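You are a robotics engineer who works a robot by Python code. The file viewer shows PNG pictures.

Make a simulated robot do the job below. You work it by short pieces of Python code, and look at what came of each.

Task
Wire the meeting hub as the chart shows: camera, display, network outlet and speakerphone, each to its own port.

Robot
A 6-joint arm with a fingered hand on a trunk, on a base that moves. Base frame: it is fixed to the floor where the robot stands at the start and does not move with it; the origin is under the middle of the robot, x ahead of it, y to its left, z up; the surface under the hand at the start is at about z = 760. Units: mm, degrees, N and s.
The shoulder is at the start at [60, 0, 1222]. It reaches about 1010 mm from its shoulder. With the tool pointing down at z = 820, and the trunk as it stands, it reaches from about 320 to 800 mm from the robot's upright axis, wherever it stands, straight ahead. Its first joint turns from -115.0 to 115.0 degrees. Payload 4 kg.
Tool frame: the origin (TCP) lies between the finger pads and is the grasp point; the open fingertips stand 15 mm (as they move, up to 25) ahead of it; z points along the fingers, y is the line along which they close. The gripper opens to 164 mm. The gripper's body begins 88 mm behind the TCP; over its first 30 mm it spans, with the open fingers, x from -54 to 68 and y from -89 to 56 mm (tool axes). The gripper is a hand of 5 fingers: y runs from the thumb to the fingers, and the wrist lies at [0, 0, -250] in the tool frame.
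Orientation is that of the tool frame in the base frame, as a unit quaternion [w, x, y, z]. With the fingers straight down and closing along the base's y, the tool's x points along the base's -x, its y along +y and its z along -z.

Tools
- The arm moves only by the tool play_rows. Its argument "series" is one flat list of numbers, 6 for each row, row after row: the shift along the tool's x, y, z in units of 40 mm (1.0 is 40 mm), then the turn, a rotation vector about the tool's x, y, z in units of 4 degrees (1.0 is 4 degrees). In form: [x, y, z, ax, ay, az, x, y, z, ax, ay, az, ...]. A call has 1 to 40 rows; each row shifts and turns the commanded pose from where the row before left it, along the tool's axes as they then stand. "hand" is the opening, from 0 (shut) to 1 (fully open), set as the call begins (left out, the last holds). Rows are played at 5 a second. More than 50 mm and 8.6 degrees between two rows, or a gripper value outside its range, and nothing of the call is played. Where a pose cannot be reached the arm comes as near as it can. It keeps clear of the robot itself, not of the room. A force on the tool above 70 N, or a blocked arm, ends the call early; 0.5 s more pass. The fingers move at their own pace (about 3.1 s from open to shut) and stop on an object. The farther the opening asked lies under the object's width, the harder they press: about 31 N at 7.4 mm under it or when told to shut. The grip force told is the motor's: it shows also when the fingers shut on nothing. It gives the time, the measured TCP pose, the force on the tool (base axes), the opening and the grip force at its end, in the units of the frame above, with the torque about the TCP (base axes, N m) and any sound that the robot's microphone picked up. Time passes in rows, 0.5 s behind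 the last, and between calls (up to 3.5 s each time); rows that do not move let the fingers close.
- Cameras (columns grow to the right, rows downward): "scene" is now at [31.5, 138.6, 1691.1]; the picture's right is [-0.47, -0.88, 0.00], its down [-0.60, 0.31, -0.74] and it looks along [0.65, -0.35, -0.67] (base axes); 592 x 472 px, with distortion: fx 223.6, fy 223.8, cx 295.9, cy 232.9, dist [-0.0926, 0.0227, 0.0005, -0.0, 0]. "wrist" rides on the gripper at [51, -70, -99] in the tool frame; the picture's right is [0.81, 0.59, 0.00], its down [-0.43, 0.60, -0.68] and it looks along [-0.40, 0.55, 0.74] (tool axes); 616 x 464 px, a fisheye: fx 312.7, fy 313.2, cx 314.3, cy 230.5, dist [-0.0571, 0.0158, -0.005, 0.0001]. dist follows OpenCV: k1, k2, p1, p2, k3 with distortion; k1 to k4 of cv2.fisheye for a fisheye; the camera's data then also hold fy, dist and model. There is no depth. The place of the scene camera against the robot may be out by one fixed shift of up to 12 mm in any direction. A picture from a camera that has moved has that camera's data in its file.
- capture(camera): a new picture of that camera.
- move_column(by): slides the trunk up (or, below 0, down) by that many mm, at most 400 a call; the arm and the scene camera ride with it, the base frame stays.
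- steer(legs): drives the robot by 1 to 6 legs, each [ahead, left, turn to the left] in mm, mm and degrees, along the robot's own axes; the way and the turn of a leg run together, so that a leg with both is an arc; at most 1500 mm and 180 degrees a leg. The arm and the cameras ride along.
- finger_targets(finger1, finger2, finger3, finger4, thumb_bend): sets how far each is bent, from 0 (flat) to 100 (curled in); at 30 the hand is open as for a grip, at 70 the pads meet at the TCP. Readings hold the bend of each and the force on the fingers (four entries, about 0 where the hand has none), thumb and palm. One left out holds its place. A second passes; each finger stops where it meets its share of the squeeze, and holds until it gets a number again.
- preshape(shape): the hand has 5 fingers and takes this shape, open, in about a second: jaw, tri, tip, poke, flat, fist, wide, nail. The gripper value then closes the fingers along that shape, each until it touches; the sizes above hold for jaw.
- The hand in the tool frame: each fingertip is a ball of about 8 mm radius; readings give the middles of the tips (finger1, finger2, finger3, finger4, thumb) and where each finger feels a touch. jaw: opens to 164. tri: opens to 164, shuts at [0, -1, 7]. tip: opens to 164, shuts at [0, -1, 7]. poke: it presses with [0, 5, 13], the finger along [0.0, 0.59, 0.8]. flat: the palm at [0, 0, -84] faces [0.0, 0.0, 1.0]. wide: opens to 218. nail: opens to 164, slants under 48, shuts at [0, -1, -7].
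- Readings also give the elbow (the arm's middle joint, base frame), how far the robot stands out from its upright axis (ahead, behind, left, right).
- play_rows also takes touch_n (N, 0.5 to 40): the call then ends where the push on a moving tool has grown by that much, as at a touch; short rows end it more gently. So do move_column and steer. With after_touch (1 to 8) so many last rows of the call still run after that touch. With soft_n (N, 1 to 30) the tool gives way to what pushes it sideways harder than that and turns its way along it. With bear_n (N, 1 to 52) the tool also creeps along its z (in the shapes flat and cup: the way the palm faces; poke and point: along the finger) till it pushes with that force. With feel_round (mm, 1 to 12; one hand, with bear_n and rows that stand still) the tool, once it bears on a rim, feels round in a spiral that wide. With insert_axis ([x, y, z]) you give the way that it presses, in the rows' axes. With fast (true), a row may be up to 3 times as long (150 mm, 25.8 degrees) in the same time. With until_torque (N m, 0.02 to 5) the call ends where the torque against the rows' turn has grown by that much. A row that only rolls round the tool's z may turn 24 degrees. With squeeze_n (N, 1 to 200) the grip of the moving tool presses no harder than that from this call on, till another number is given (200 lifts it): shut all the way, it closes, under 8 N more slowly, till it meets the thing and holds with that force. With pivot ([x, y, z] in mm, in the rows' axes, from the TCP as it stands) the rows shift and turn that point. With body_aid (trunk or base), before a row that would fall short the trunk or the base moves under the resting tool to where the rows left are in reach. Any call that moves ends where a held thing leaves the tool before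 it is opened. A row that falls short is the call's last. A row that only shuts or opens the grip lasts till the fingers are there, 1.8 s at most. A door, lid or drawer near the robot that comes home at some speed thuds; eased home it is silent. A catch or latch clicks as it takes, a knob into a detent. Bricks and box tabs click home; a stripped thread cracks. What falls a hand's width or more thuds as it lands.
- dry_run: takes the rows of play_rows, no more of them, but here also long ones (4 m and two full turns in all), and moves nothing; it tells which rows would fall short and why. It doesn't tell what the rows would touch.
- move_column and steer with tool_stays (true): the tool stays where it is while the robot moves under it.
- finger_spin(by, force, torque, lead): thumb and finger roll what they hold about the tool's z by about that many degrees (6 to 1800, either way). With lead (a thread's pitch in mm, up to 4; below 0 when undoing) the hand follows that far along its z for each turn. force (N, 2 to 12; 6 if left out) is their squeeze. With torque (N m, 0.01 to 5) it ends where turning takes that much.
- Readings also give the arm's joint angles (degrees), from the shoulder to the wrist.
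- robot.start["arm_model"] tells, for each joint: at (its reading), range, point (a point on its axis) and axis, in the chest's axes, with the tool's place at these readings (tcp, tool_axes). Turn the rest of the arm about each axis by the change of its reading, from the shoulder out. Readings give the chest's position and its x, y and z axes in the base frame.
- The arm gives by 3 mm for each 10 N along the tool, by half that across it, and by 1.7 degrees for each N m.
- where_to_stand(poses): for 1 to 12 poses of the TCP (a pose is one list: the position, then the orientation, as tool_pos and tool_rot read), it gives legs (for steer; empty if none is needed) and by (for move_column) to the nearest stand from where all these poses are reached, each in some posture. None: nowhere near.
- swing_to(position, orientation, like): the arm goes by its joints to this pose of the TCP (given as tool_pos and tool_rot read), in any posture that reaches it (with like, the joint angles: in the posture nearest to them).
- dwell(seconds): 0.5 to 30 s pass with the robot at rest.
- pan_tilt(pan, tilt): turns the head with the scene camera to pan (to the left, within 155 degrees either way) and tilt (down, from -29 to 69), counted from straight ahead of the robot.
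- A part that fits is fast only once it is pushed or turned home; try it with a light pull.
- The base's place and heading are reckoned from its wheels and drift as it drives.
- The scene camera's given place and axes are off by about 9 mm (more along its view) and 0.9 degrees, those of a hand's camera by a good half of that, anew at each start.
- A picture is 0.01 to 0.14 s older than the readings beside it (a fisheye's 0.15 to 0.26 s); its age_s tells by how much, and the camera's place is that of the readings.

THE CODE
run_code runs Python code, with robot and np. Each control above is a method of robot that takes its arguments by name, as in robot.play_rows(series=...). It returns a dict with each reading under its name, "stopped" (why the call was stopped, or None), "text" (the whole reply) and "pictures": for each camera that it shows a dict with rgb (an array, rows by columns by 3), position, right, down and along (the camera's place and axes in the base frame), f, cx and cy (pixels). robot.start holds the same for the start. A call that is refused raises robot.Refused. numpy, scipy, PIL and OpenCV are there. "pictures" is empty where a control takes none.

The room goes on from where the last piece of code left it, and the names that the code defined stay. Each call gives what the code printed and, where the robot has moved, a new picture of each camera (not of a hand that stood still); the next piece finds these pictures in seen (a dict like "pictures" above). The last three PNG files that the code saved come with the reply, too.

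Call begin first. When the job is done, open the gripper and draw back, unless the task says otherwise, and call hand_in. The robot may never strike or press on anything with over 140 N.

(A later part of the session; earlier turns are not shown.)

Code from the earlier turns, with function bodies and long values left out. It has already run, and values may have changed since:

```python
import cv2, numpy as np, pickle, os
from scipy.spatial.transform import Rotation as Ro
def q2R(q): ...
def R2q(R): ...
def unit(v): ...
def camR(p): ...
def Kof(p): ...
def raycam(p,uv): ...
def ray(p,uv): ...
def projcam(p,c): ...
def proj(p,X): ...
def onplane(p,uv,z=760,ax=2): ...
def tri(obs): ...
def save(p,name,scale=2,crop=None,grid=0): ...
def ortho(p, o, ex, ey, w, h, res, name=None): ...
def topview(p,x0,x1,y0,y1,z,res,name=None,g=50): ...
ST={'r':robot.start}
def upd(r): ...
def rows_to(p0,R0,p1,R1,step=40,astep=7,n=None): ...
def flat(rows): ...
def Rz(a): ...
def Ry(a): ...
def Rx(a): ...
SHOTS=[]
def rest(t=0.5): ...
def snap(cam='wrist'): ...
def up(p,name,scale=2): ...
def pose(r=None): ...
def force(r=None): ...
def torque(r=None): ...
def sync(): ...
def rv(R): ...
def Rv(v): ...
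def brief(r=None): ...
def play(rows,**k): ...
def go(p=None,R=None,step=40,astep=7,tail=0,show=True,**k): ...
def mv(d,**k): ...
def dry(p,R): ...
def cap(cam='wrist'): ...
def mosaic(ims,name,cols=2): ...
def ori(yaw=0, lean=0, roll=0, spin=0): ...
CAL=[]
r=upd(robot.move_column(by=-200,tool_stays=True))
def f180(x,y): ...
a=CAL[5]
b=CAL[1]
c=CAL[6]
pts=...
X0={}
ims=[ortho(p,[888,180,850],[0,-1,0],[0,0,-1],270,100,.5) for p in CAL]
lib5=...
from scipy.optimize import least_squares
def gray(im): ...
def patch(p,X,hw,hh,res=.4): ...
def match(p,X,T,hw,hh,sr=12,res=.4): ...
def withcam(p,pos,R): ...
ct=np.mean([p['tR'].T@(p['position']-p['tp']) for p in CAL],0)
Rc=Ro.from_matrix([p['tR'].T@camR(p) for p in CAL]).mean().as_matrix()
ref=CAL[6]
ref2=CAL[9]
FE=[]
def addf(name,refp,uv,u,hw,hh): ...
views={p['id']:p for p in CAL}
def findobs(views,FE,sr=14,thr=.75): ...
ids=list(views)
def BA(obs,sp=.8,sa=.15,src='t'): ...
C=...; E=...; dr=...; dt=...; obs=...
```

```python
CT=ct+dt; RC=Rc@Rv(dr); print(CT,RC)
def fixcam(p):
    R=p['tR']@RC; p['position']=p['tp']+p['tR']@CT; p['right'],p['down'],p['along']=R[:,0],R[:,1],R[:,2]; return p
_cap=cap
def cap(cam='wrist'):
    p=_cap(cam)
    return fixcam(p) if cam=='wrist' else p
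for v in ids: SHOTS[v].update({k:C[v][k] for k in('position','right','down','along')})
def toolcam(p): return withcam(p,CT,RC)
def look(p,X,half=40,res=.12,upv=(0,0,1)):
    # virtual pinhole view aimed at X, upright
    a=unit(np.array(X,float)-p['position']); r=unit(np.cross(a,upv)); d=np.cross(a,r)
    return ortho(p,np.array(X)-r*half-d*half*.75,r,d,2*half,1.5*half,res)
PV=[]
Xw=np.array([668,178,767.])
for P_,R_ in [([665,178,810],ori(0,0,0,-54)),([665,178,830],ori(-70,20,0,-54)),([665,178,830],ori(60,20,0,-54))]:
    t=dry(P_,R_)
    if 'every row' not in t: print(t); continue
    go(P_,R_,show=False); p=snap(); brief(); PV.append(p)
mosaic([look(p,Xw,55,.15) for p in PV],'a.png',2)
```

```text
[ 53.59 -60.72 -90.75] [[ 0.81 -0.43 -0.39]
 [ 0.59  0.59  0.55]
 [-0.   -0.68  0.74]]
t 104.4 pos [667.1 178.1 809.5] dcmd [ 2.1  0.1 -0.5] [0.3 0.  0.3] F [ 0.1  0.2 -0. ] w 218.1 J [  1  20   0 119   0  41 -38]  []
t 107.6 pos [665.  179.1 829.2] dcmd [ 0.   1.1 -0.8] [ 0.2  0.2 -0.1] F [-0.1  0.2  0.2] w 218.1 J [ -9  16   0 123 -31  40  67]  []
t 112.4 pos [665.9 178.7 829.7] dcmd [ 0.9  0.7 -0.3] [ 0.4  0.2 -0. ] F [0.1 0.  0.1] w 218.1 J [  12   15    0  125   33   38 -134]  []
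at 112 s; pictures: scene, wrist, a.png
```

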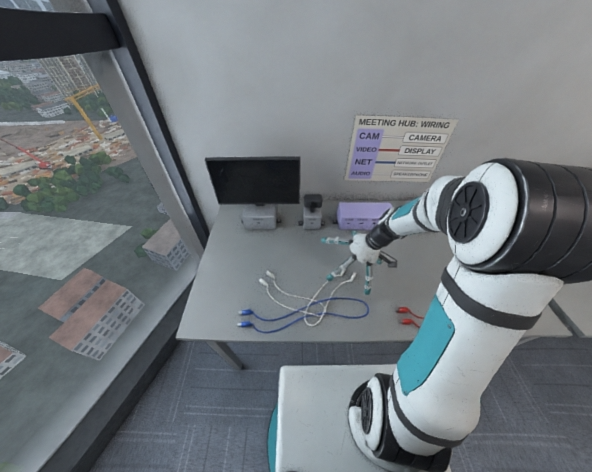

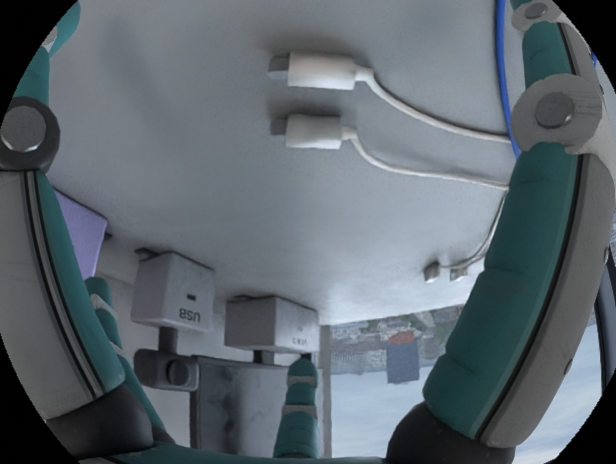

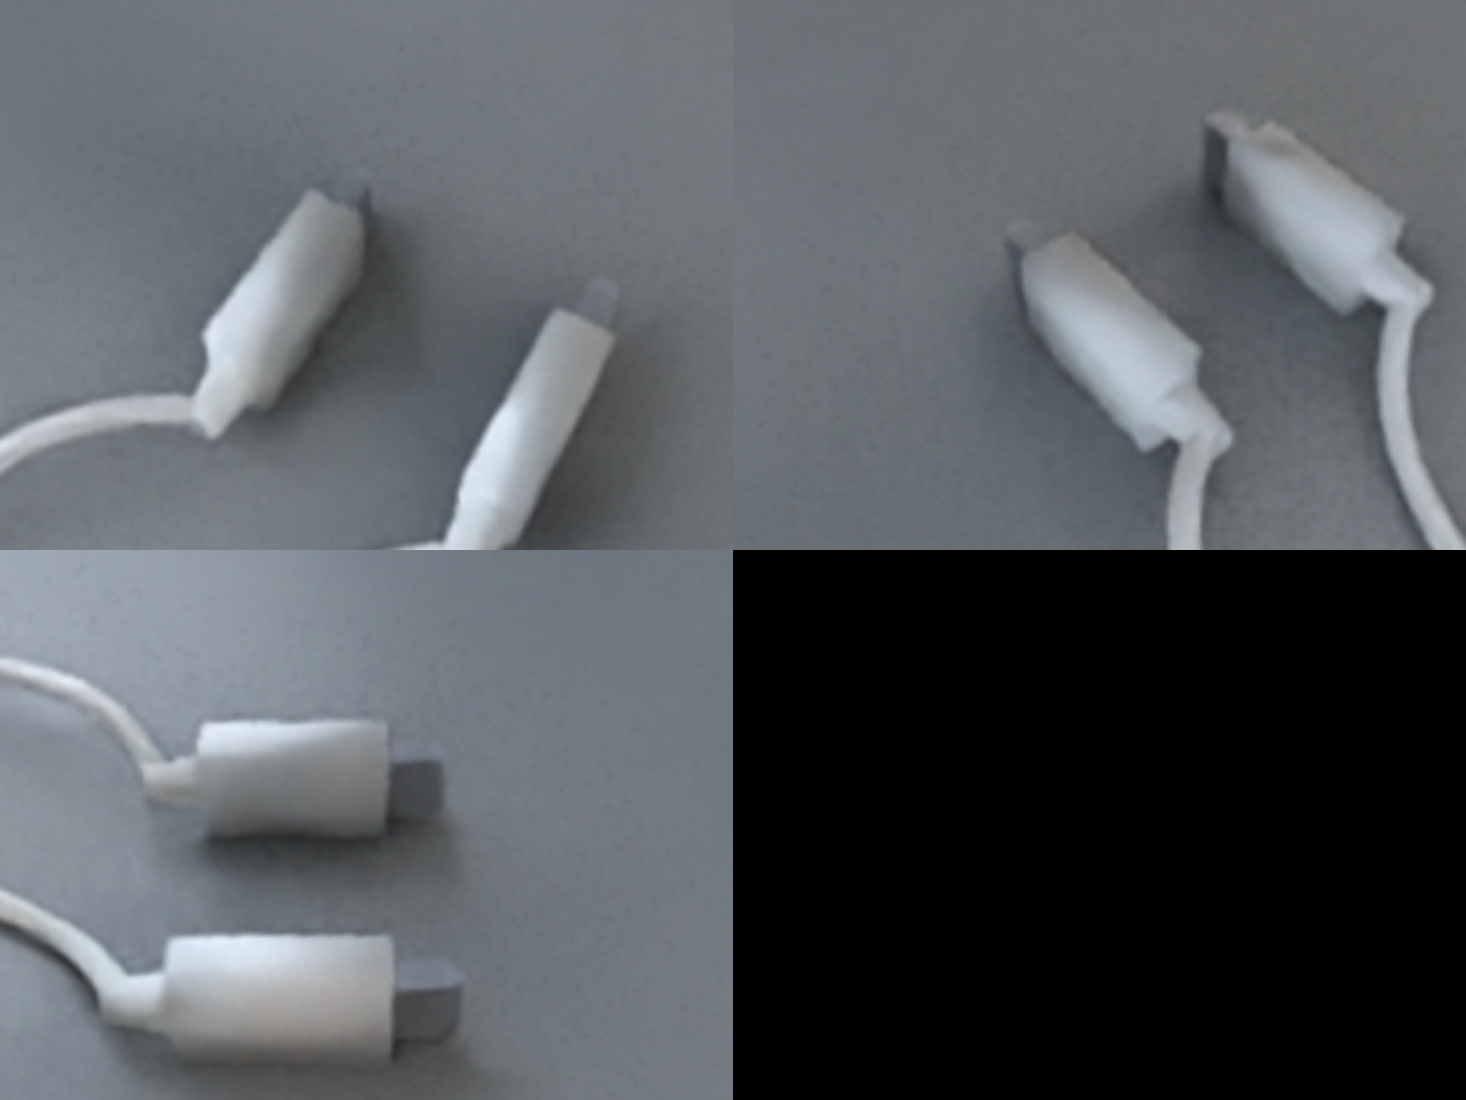

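```python
def views_of(X,lst,half=55,res=.15):
    out=[]
    for dz,R_ in lst:
        P_=np.array(X)+[0,0,dz]
        t=dry(P_,R_)
        if 'every row' not in t: print(t); continue
        go(P_,R_,show=False); p=snap(); out.append(p)
    return out
mv([0,0,40],show=False)
go([640,480,870],ori(0,0,0,-54))
X2=np.array([650,478,769.])
PV2=views_of(X2,[(40,ori(0,0,0,-54)),(60,ori(-50,20,0,-54))])
mv([0,0,40],show=False)
X3=np.array([490,535,769.])
go([500,535,870],ori(0,0,0,-54))
PV3=views_of(X3,[(40,ori(0,0,0,-54)),(40,ori(70,0,0,-54))])
mosaic([look(p,X2,55,.15) for p in PV2]+[look(p,X3,55,.15) for p in PV3],'a.png',2)
```

```text
t 115.3 pos [642.5 482.1 869.6] dcmd [ 2.5  2.1 -0.4] [-0.  -0.1 -0.5] F [-0.7  0.2  0. ] w 218.1 J [-34  22   0 105   0  53  -2]  []
t 121.8 pos [499.6 536.5 871.5] dcmd [-0.4  1.5  1.5] [ 0.2 -0.1  0.2] F [ 0.1 -0.3 -0.2] w 218.1 J [-50  13   0 118   0  49  14]  []
at 126 s; pictures: scene, wrist, a.png
```

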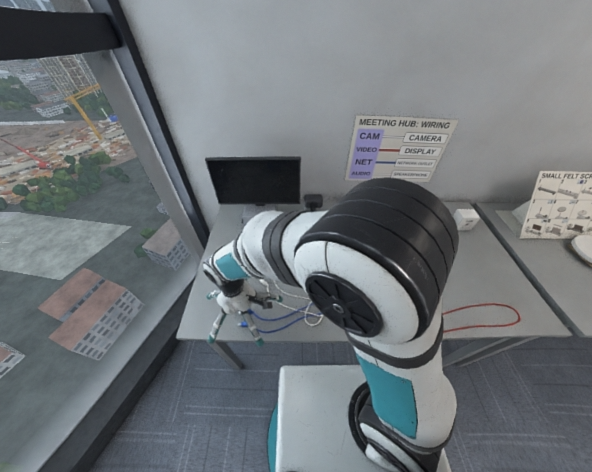

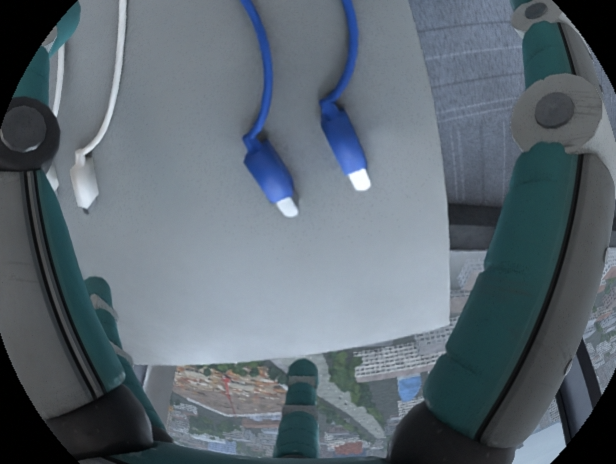

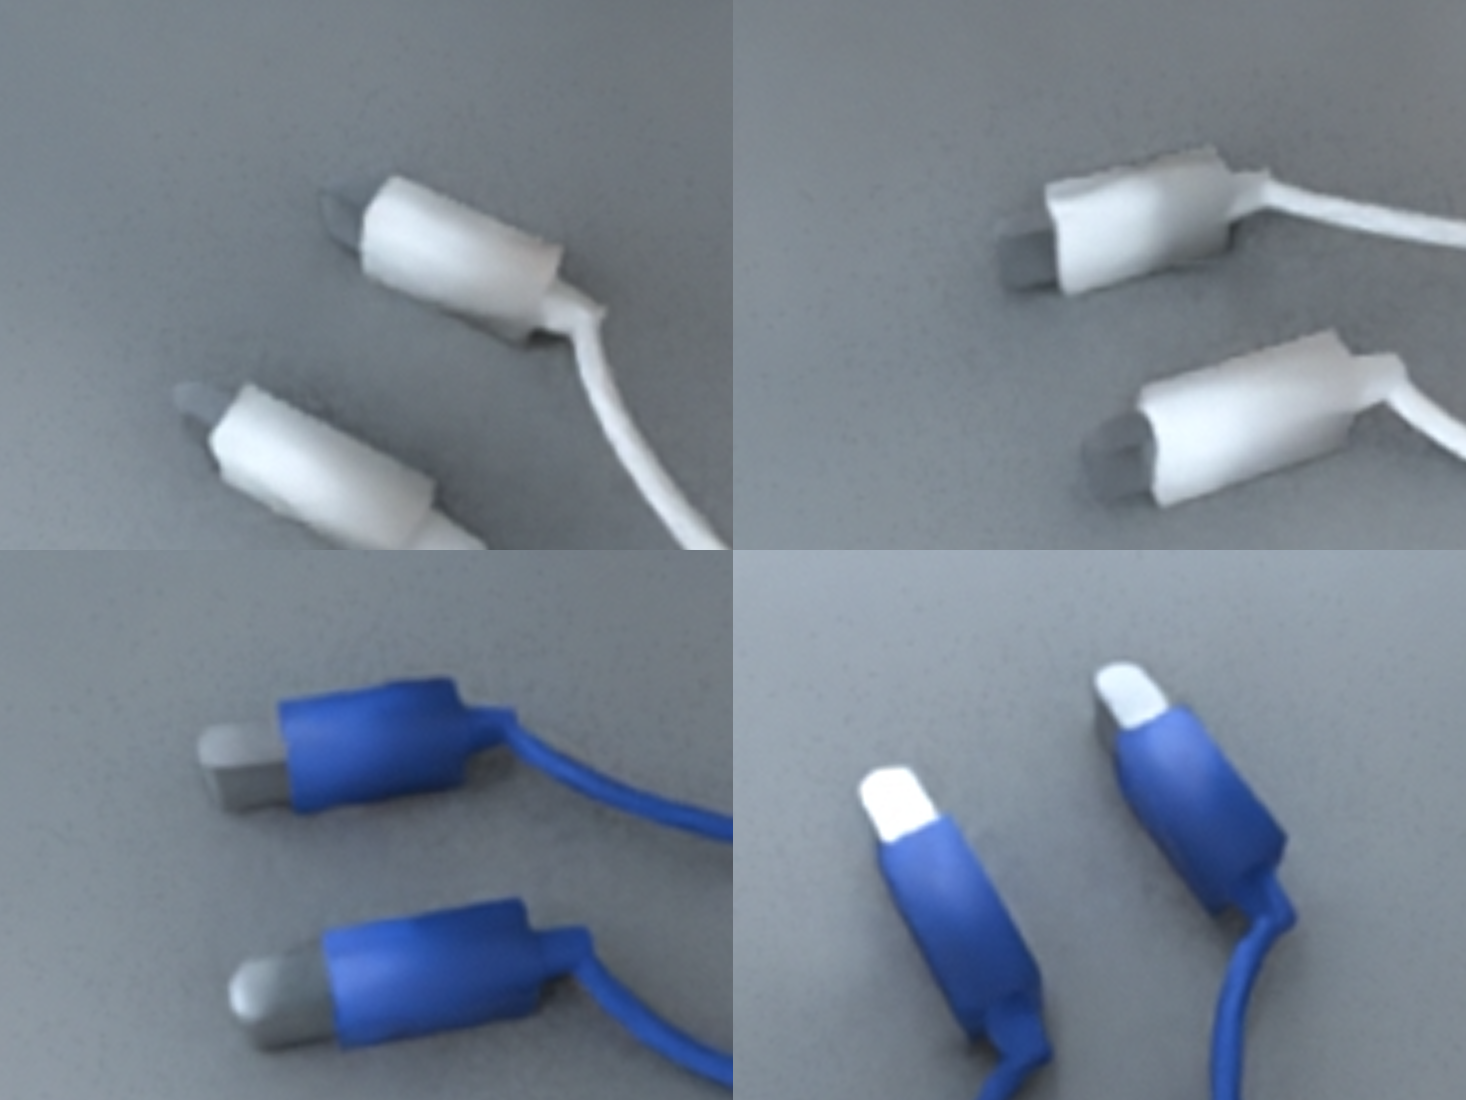

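```python
mv([0,0,70],show=False)
go([560,250,900],ori(0,0,0,-54),show=False)
X4=np.array([490,10,769.])
go([500,10,880],ori(0,0,0,-54))
PV4=views_of(X4,[(40,ori(0,0,0,-54)),(40,ori(70,0,0,-54)),(50,ori(-70,0,0,-54))])
mv([0,0,70],show=False)
mosaic([look(p,X4,55,.15) for p in PV4],'a.png',2)
go([700,58,880],ori(0,20,0,-54))
go([800,58,845],ori(0,30,0,-54))
p=snap(); PH=p
ortho(p,[883.3,170,850],[0,-1,0],[0,0,-1],220,95,.14,'b.png')
print(p['position'])
```

```text
t 131.2 pos [500.8  10.5 881.7] dcmd [0.8 0.5 1.7] [ 0.7 -0.   0.1] F [-0.3 -0.7  0.5] w 218.1 J [ 32  -4   0 136   1  48 -69]  []
t 145.3 pos [702.   56.8 878.9] dcmd [ 2.  -1.2 -1.1] [ 0.4 -0.2 -0.1] F [ 0.1  0.3 -0.3] w 218.1 J [ 18  10   0 123  14  28 -66]  []
t 146.4 pos [801.6  57.4 843.6] dcmd [ 1.6 -0.6 -1.4] [ 0.3 -0.1  0.1] F [0.3 0.1 0.1] w 218.1 J [ 16  24   0 113  31  16 -80]  []
[686.03  64.9  881.48]
at 147 s; pictures: scene, wrist, a.png, b.png
```

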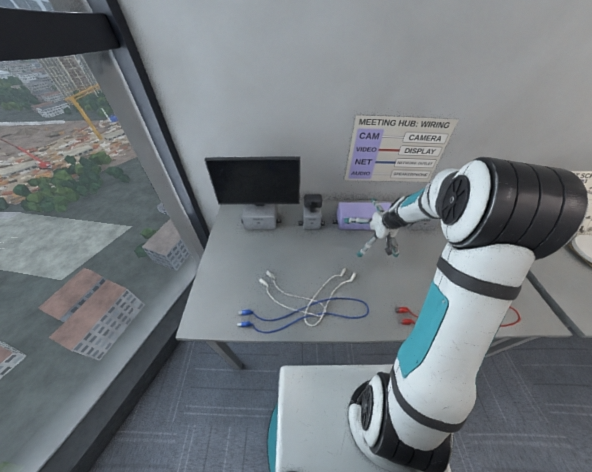

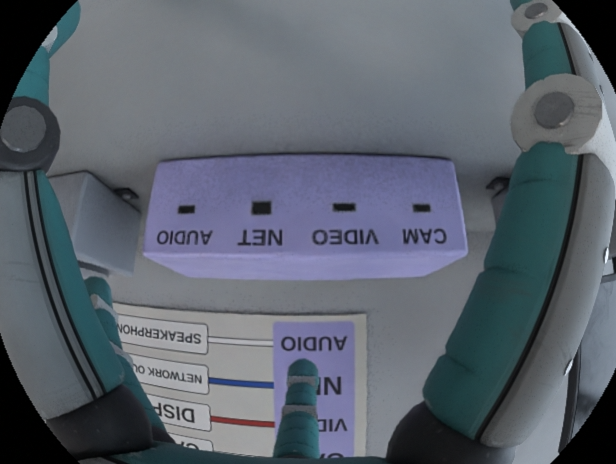

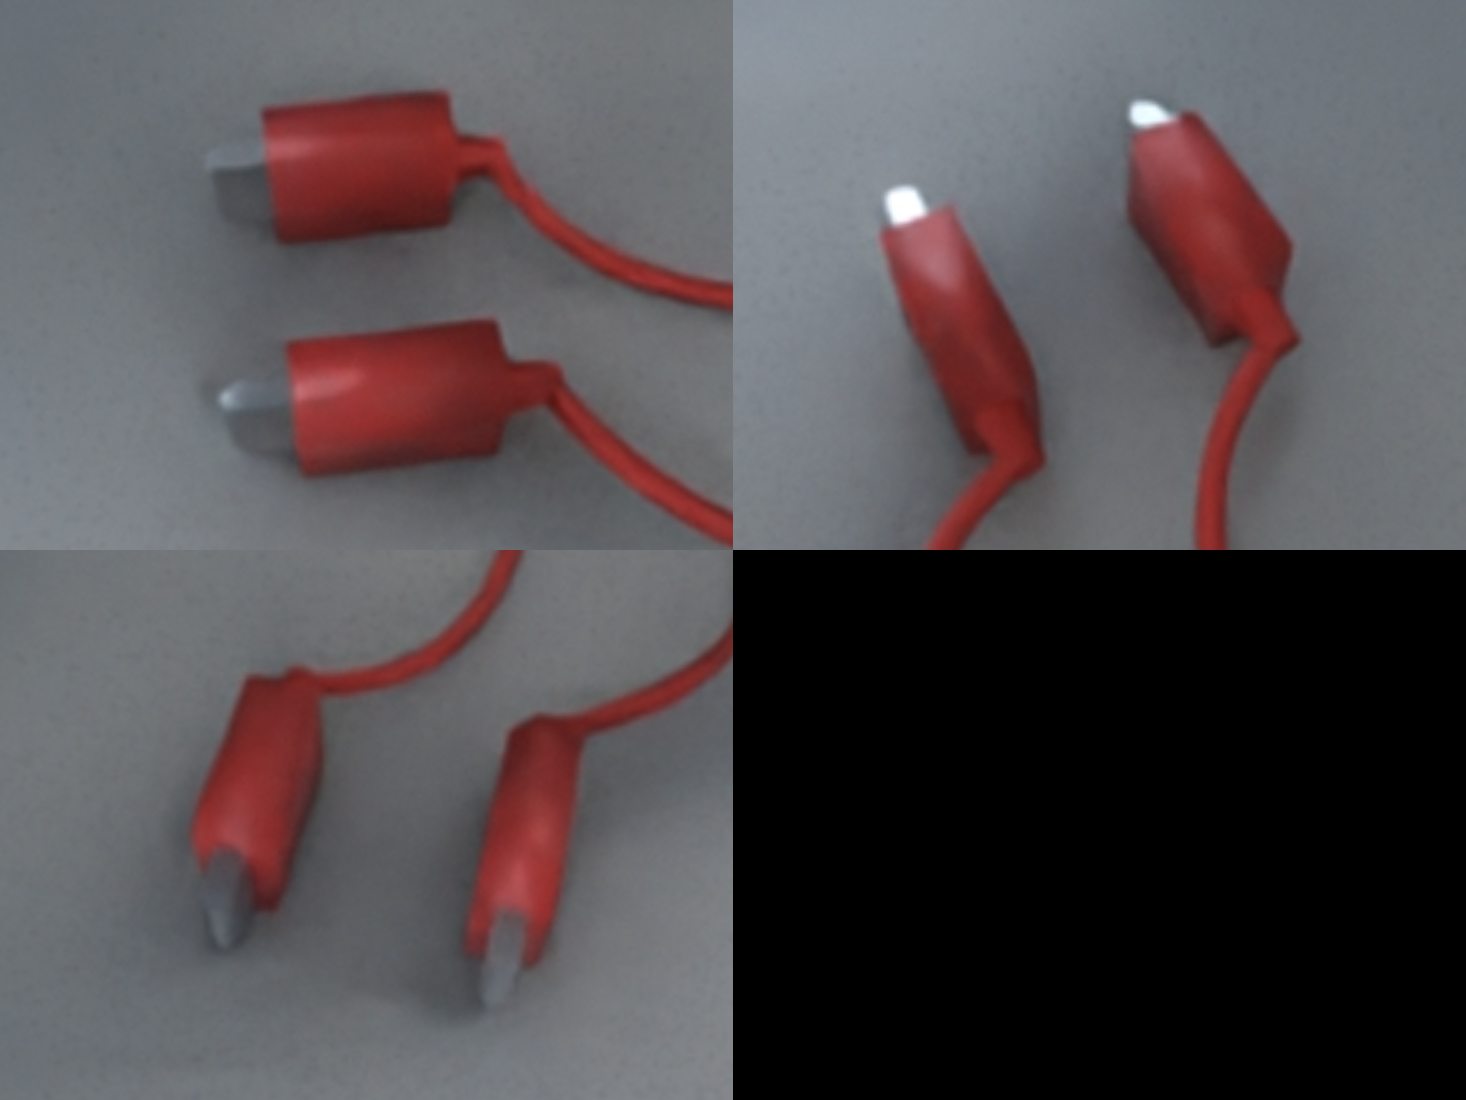

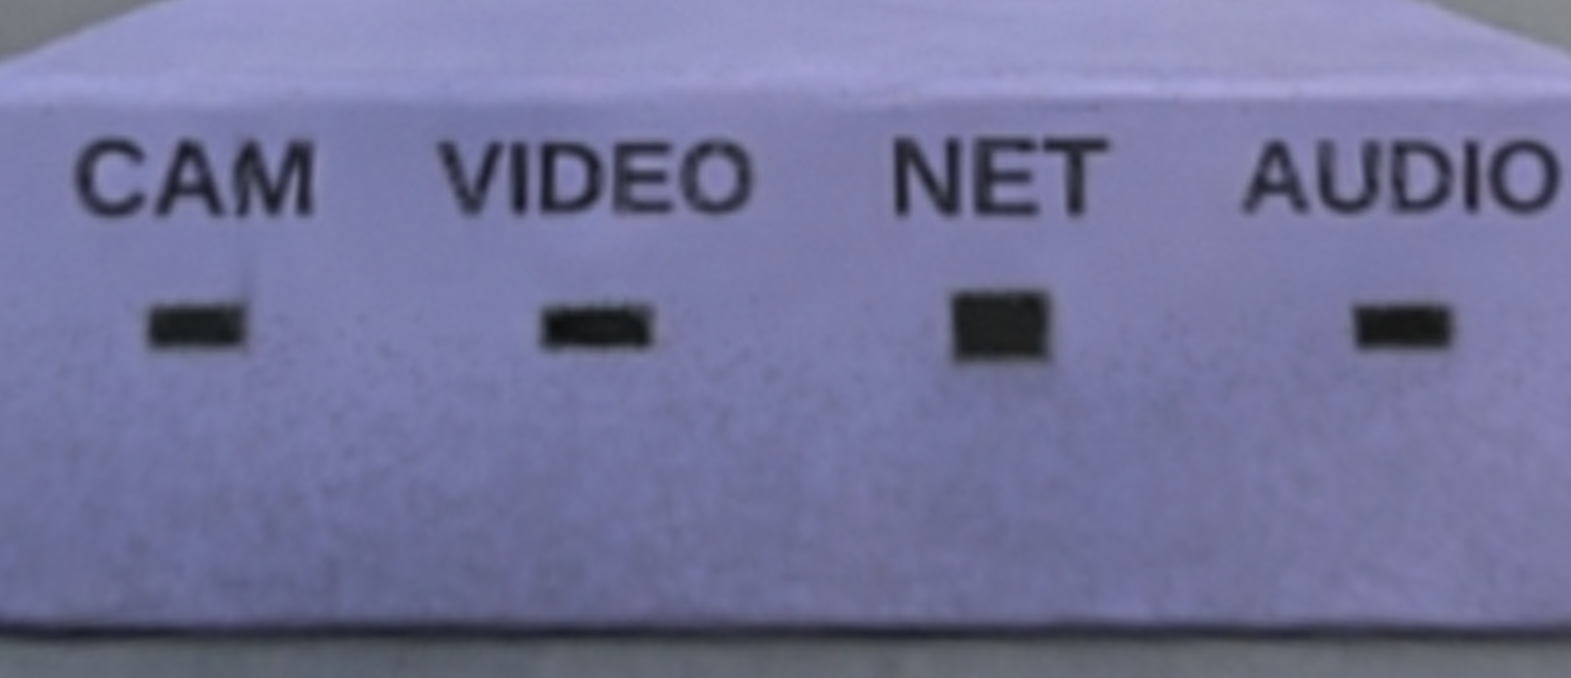

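```python
go([720,58,900],ori(0,10,0,-54))
FP={}
upd(robot.preshape(shape='tip'))
for b in [30,50,64,85,100]:
    upd(robot.finger_targets(finger1=0,finger2=0,finger3=0,thumb_bend=0,finger4=b)); rest(2.0 if b==30 else 1); FP[b]=cap(); print(b,ST['r']['fingertips'][3])
ims=[]
for b,p in FP.items():
    im=save(p,None,2.5,(90,150,420,464),20); tc=toolcam(p)
    t=np.array(p['read']['fingertips'][3]); uv=proj(tc,t)[0]; rad=8/np.linalg.norm(t-CT)*312
    cv2.circle(im,(int((uv[0]-90+.5)*2.5),int((uv[1]-150+.5)*2.5)),int(rad*2.5),(255,0,0),1)
    ims.append(im)
mosaic(ims[:4],'a.png',2); mosaic(ims[4:],'b.png',1)
```

```text
t 147.9 pos [722.2  59.1 898.4] dcmd [ 2.2  1.1 -1.6] [ 0.5 -0.4  0.1] F [-0.7 -1.1 -1.1] w 218.1 J [ 16  15   0 110   5  44 -55]  []
30 [-86.5, -27.5, 7.0]
50 [-47.5, -15.3, 7.1]
64 [-19.5, -6.1, 6.9]
85 [13.5, 3.6, -16.9]
100 [20.6, 7.3, -47.2]
at 161 s; pictures: scene, wrist, a.png, b.png
```

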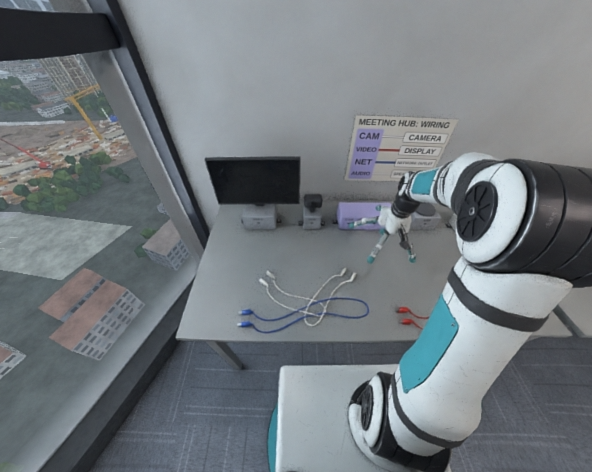

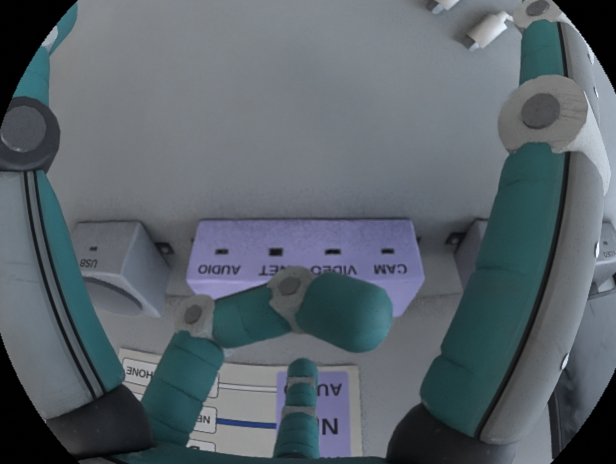

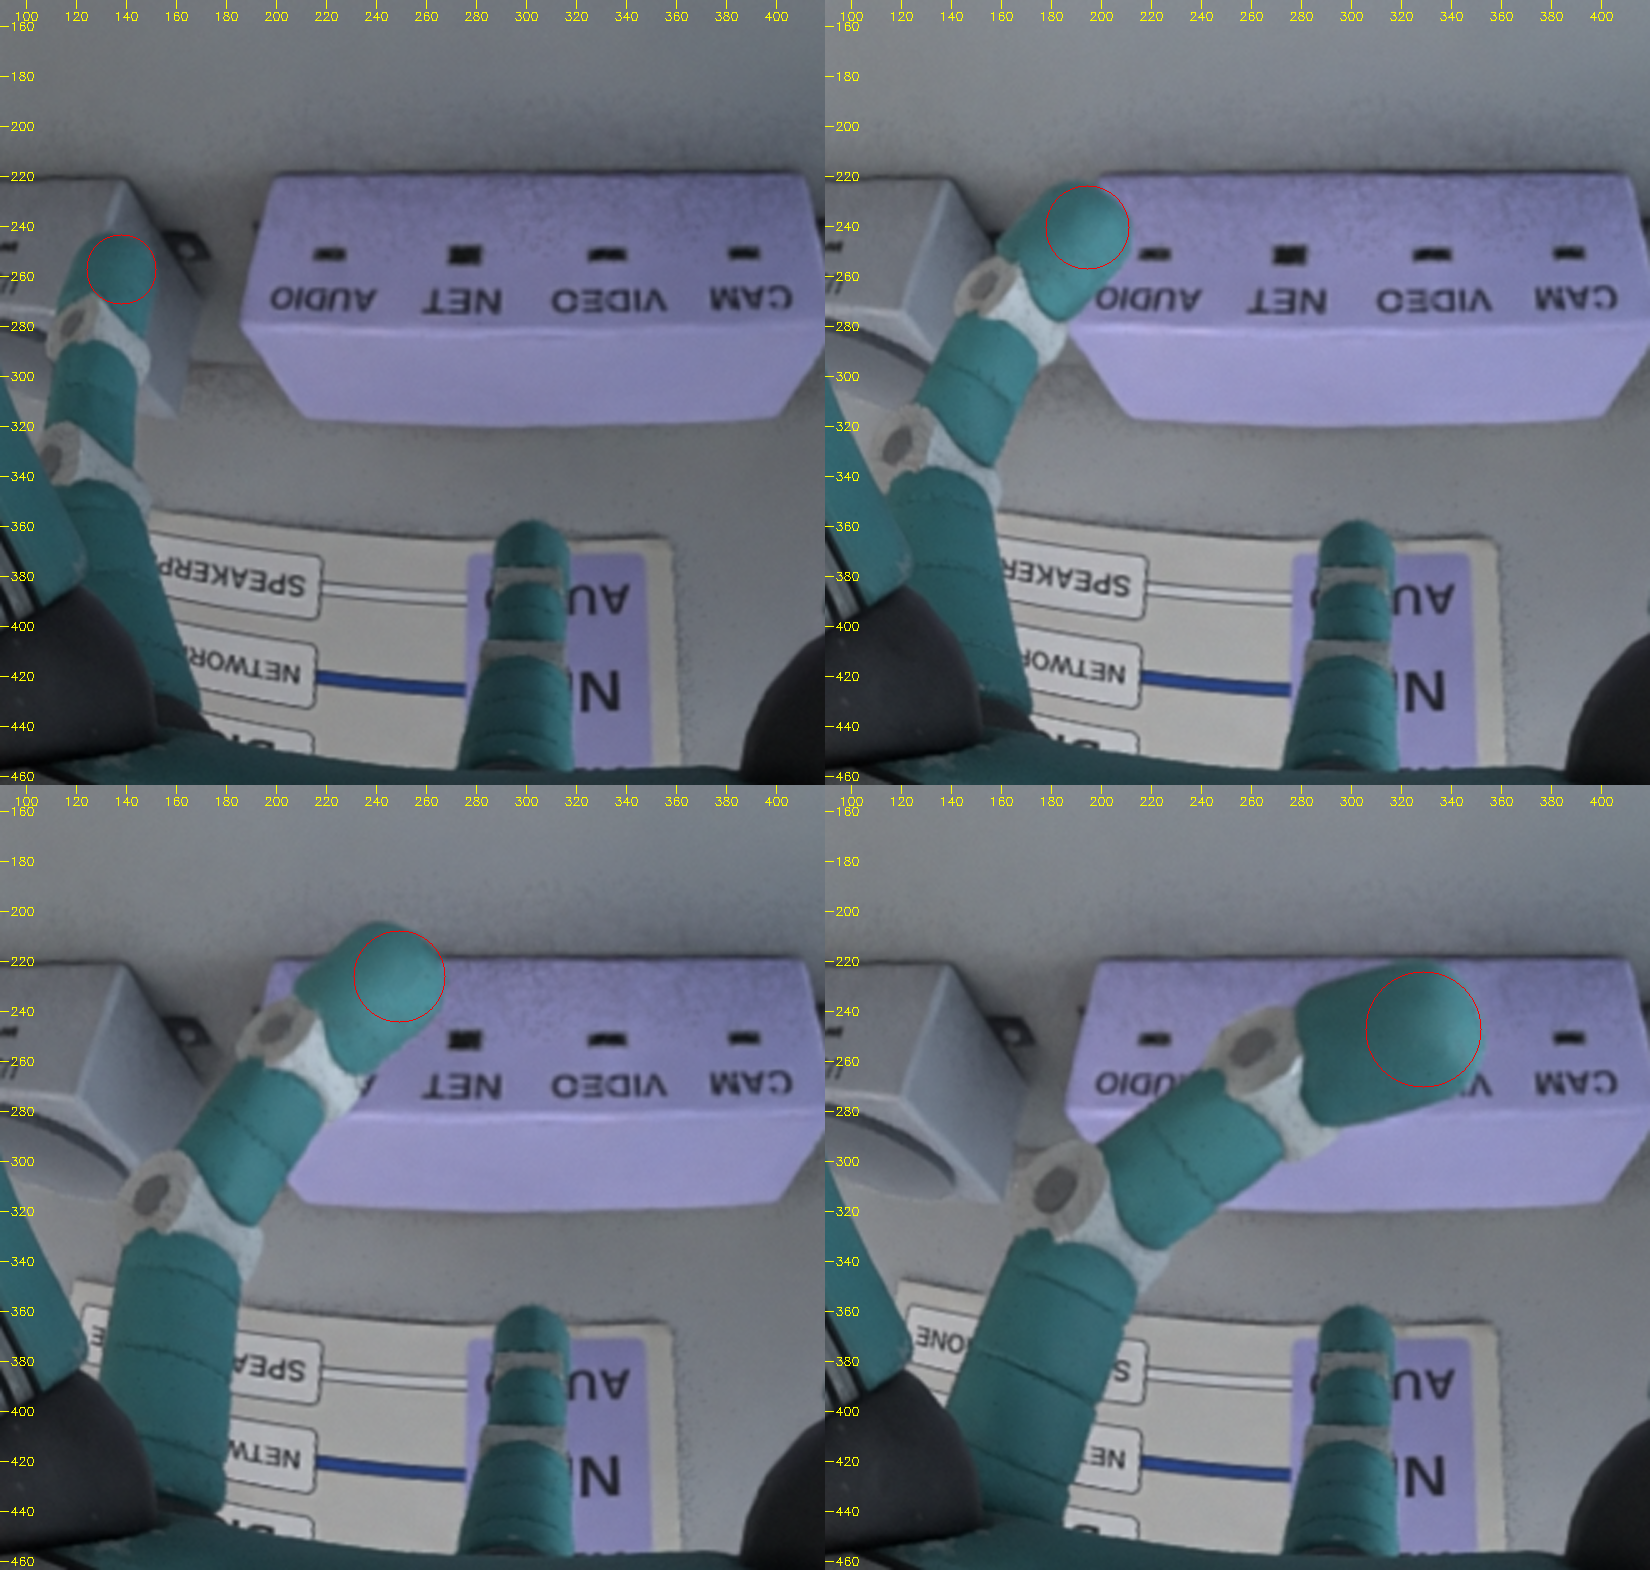

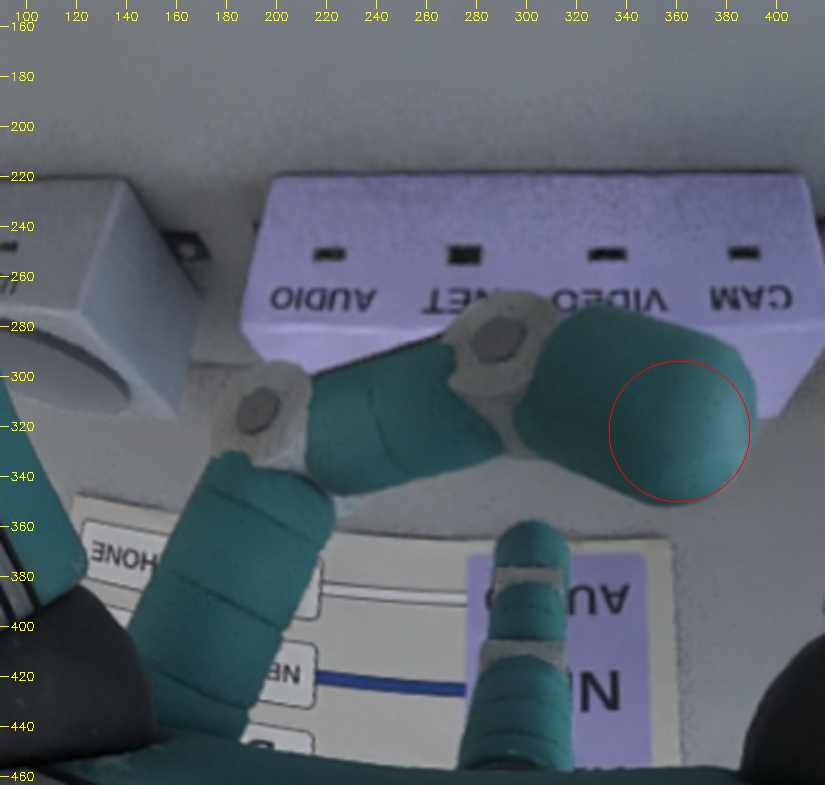

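```python
tc=toolcam(FP[30])
er=np.array([np.cos(np.radians(198)),np.sin(np.radians(198)),0]); n=np.array([-er[1],er[0],0]); n*=np.sign(n@CT)
def inpl(uv,d):
    r=ray(tc,uv)[0]; t=(d-n@CT)/(n@r); X=CT+t*r; return np.array([X@er,X[2]])
D={30:[(111,333),(119,279)],50:[(119,327),(153,265)],64:[(150,313),(199,246)],85:[(182,311),(261,254)],100:[(193,313),(288,285)]}
for b,(a,c) in D.items():
    t=np.array(FP[b]['read']['fingertips'][3]); T=np.array([t@er,t[2]])
    A=inpl(a,11.5);B=inpl(c,10.5); print(b,A,B,T,np.linalg.norm(A-B).round(1),np.linalg.norm(B-T).round(1))
# plugs: corners by triangulation on the look views
def unlook(p,X,half,res,ij,upv=(0,0,1)):
    a=unit(np.array(X,float)-p['position']); r=unit(np.cross(a,upv)); d=np.cross(a,r)
    return proj(p,np.array(X)-r*half-d*half*.75+r*ij[0]*res+d*ij[1]*res)[0]
def T3(PVs,X,lst):
    return tri([(PVs[k],unlook(PVs[k],X,55,.15,ij)) for k,ij in lst])
print('white boot end',T3(PV,Xw,[(0,(205,420)),(1,(1222-733,440)),(2,(150,782-550))]))
print('white tip end top',T3(PV,Xw,[(0,(360,172)),(1,(1015-733,228)),(2,(445,752-550))]))
print('red boot end',T3(PV4,X4,[(0,(500,158)),(1,(1282-733,342))]))
print('red boot end 2',T3(PV4,X4,[(0,(557,385)),(1,(1025-733,465))]))
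```

```text
30 [ 68.2  -48.76] [ 80.46 -18.96] [90.76  7.  ] 32.2 27.9
50 [ 64.05 -46.16] [ 58.4  -15.33] [49.9  7.1] 31.3 24.0
64 [ 47.84 -41.08] [ 34.61 -11.05] [20.43  6.9 ] 32.8 22.9
85 [ 32.07 -41.89] [  6.08 -23.02] [-13.95 -16.9 ] 32.1 20.9
100 [ 27.04 -43.23] [ -4.11 -37.76] [-21.85 -47.2 ] 31.6 20.1
white boot end (array([644.62, 202.32, 769.4 ]), [[0.9, -1.5], [1.4, 1.4], [0.2, -0.2]])
white tip end top (array([681.78, 178.01, 773.91]), [[0.4, -0.5], [1.2, 1.4], [1.0, -0.8]])
red boot end (array([507.49, -12.82, 772.2 ]), [[0.2, 0.3], [0.2, -0.3]])
red boot end 2 (array([467.99, -14.12, 771.7 ]), [[-0.0, -0.1], [-0.1, 0.1]])
at 161 s; pictures: none, as the robot has not moved
```

```python
def fing(**k):
    r=upd(robot.finger_targets(**k)); return r
fing(finger4=0); rest(3)
fing(finger1=100); rest(3.5)
fing(finger2=55,thumb_bend=55); r=rest(2); print(r['text'])
def oriD(yaw=0,lean=25,roll=0): return ori(yaw,lean,roll,-18)
go([740,300,880],oriD(0,25)); pa=snap()
go([740,520,880],oriD(0,25)); pb=snap()
go([760,420,860],oriD(0,25)); pc=snap()
mosaic([p['rgb'][::-1,::-1] for p in (pa,pb,pc)],'a.png',3)
```

```text
time_s: 173.0
tool_pos: [717.4, -102.4, 898.3]
tool_rot: [0.081, 0.547, 0.832, 0.035]
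ft_force: [-0.4, 0.4, 1.0]
mean force: [0.04, 0.19, 0.01]
wrist_torque: [0.01, 0.01, -0.01]
grip_width: 58.2
gripper_force: 0.1
shape: fingers
bend: [100.0, 55.0, 1.0, 3.0, 55.0]
finger forces: [0.0, 0.1, 0.0, 0.0, 0.0, 0.1]
fingertips: [[-19.8, 7.8, -46.6], [22.5, 32.0, 7.1], [-69.3, 94.7, -10.7], [-110.9, -35.8, -11.6], [0.5, -39.3, 7.2]]
joint angles: [15.9, 15.5, 0.0, 110.4, 4.7, 44.5, -55.3]
elbow: [362.6, 75.1, 1349.9]
trunk travel left (down, up): [-550.0, 440.0]
robot x, y, heading: [191.3, 157.0, -13.0]
stands out: [694.0, 336.0, 311.0, 308.0]
chest position: [192.0, 151.9, 1020.9]
chest axes: [[0.9741, -0.2261, -0.0012], [0.2261, 0.9741, -0.0004], [0.0013, 0.0001, 1.0]]
head pan, tilt: [-0.1, 48.0]
t 175.4 pos [740.  300.  880.1] dcmd [0.  0.  0.1] [ 0.3  0.  -0. ] F [ 0.2 -0.7 -1. ] w 58.2 J [-15  12   0 121 -15  23 -45]  []
t 177.6 pos [742.3 522.2 882.3] dcmd [2.3 2.2 2.3] [ 0.2  0.  -0.2] F [-1.  -0.3 -0.6] w 58.2 J [-38  26   0 101 -26  36 -15]  []
t 179.1 pos [761.8 420.5 862.7] dcmd [1.8 0.5 2.7] [0.5 0.1 0.1] F [ 0.5 -0.3  0.5] w 58.2 J [-28  22   0 110 -24  27 -25]  []
at 180 s; pictures: scene, wrist, a.png
```

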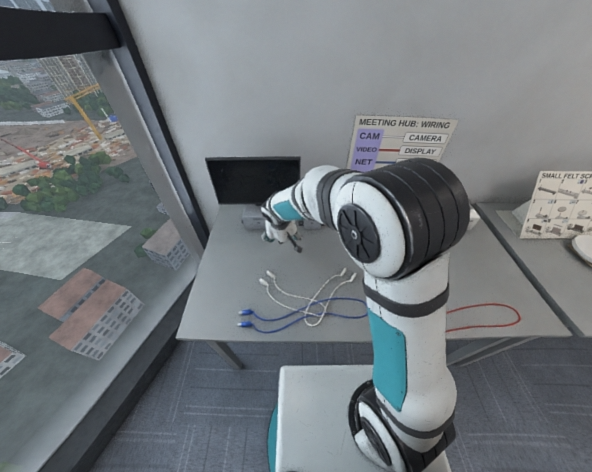

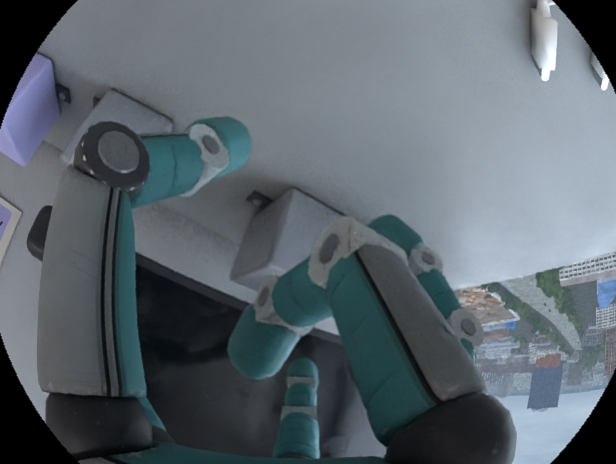

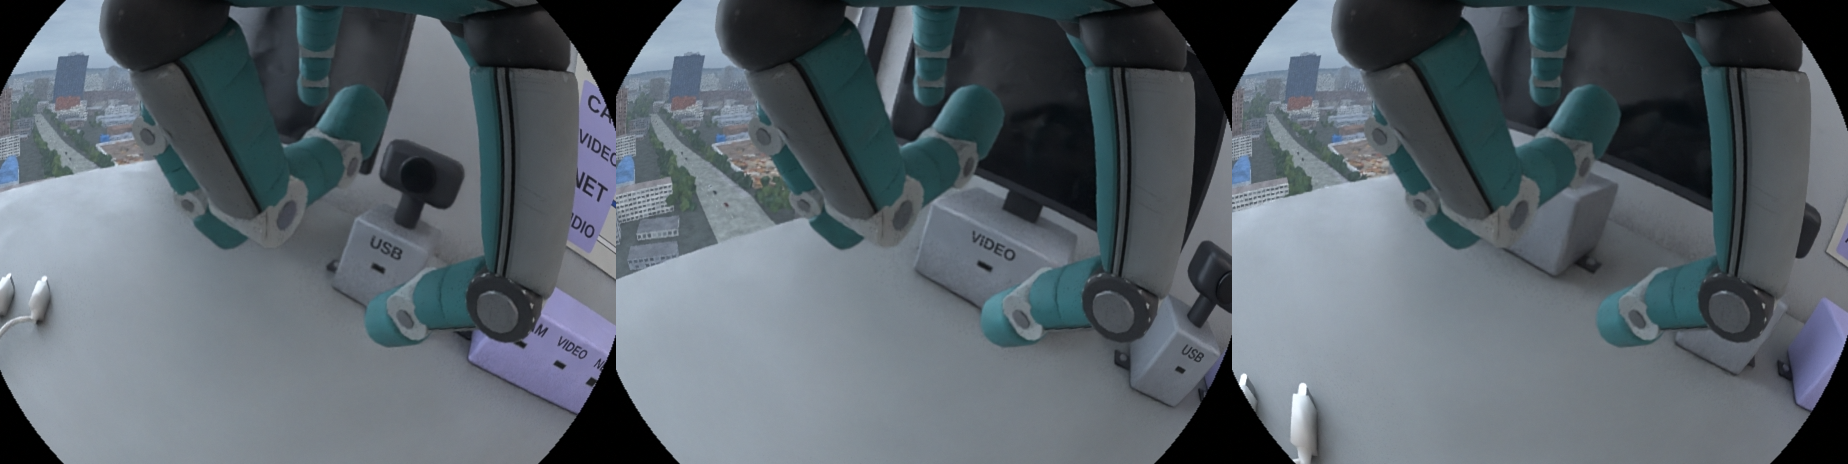

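```python
go([770,200,870],oriD(25,25)); pd=snap()
go([770,370,870],oriD(-35,25)); pe=snap()
go([720,330,960],oriD(0,15)); pf=snap()
mosaic([save(p,None,1.4,None,50) for p in (pa,pd,pe,pf)],'a.png',2)
mosaic([save(p,None,1.4,None,50) for p in (pb,pc)],'b.png',2)
```

```text
t 181.2 pos [772.5 200.5 869.8] dcmd [ 2.5  0.5 -0.2] [0.6 0.1 0.3] F [-0.9  0.1 -0.7] w 58.2 J [   4   18    0  116   29   28 -125]  []
t 183.9 pos [770.5 371.3 871.3] dcmd [0.5 1.3 1.3] [ 0.1 -0.2 -0.2] F [ 0.3 -0.2 -0.4] w 58.2 J [-27  26   0 103 -33  43  13]  []
t 186.0 pos [720.4 330.4 962.7] dcmd [0.4 0.4 2.7] [ 0.2 -0.2  0.3] F [-0.6 -0.   0.9] w 58.2 J [-18   8   0 111  -6  47 -52]  []
at 186 s; pictures: scene, wrist, a.png, b.png
```

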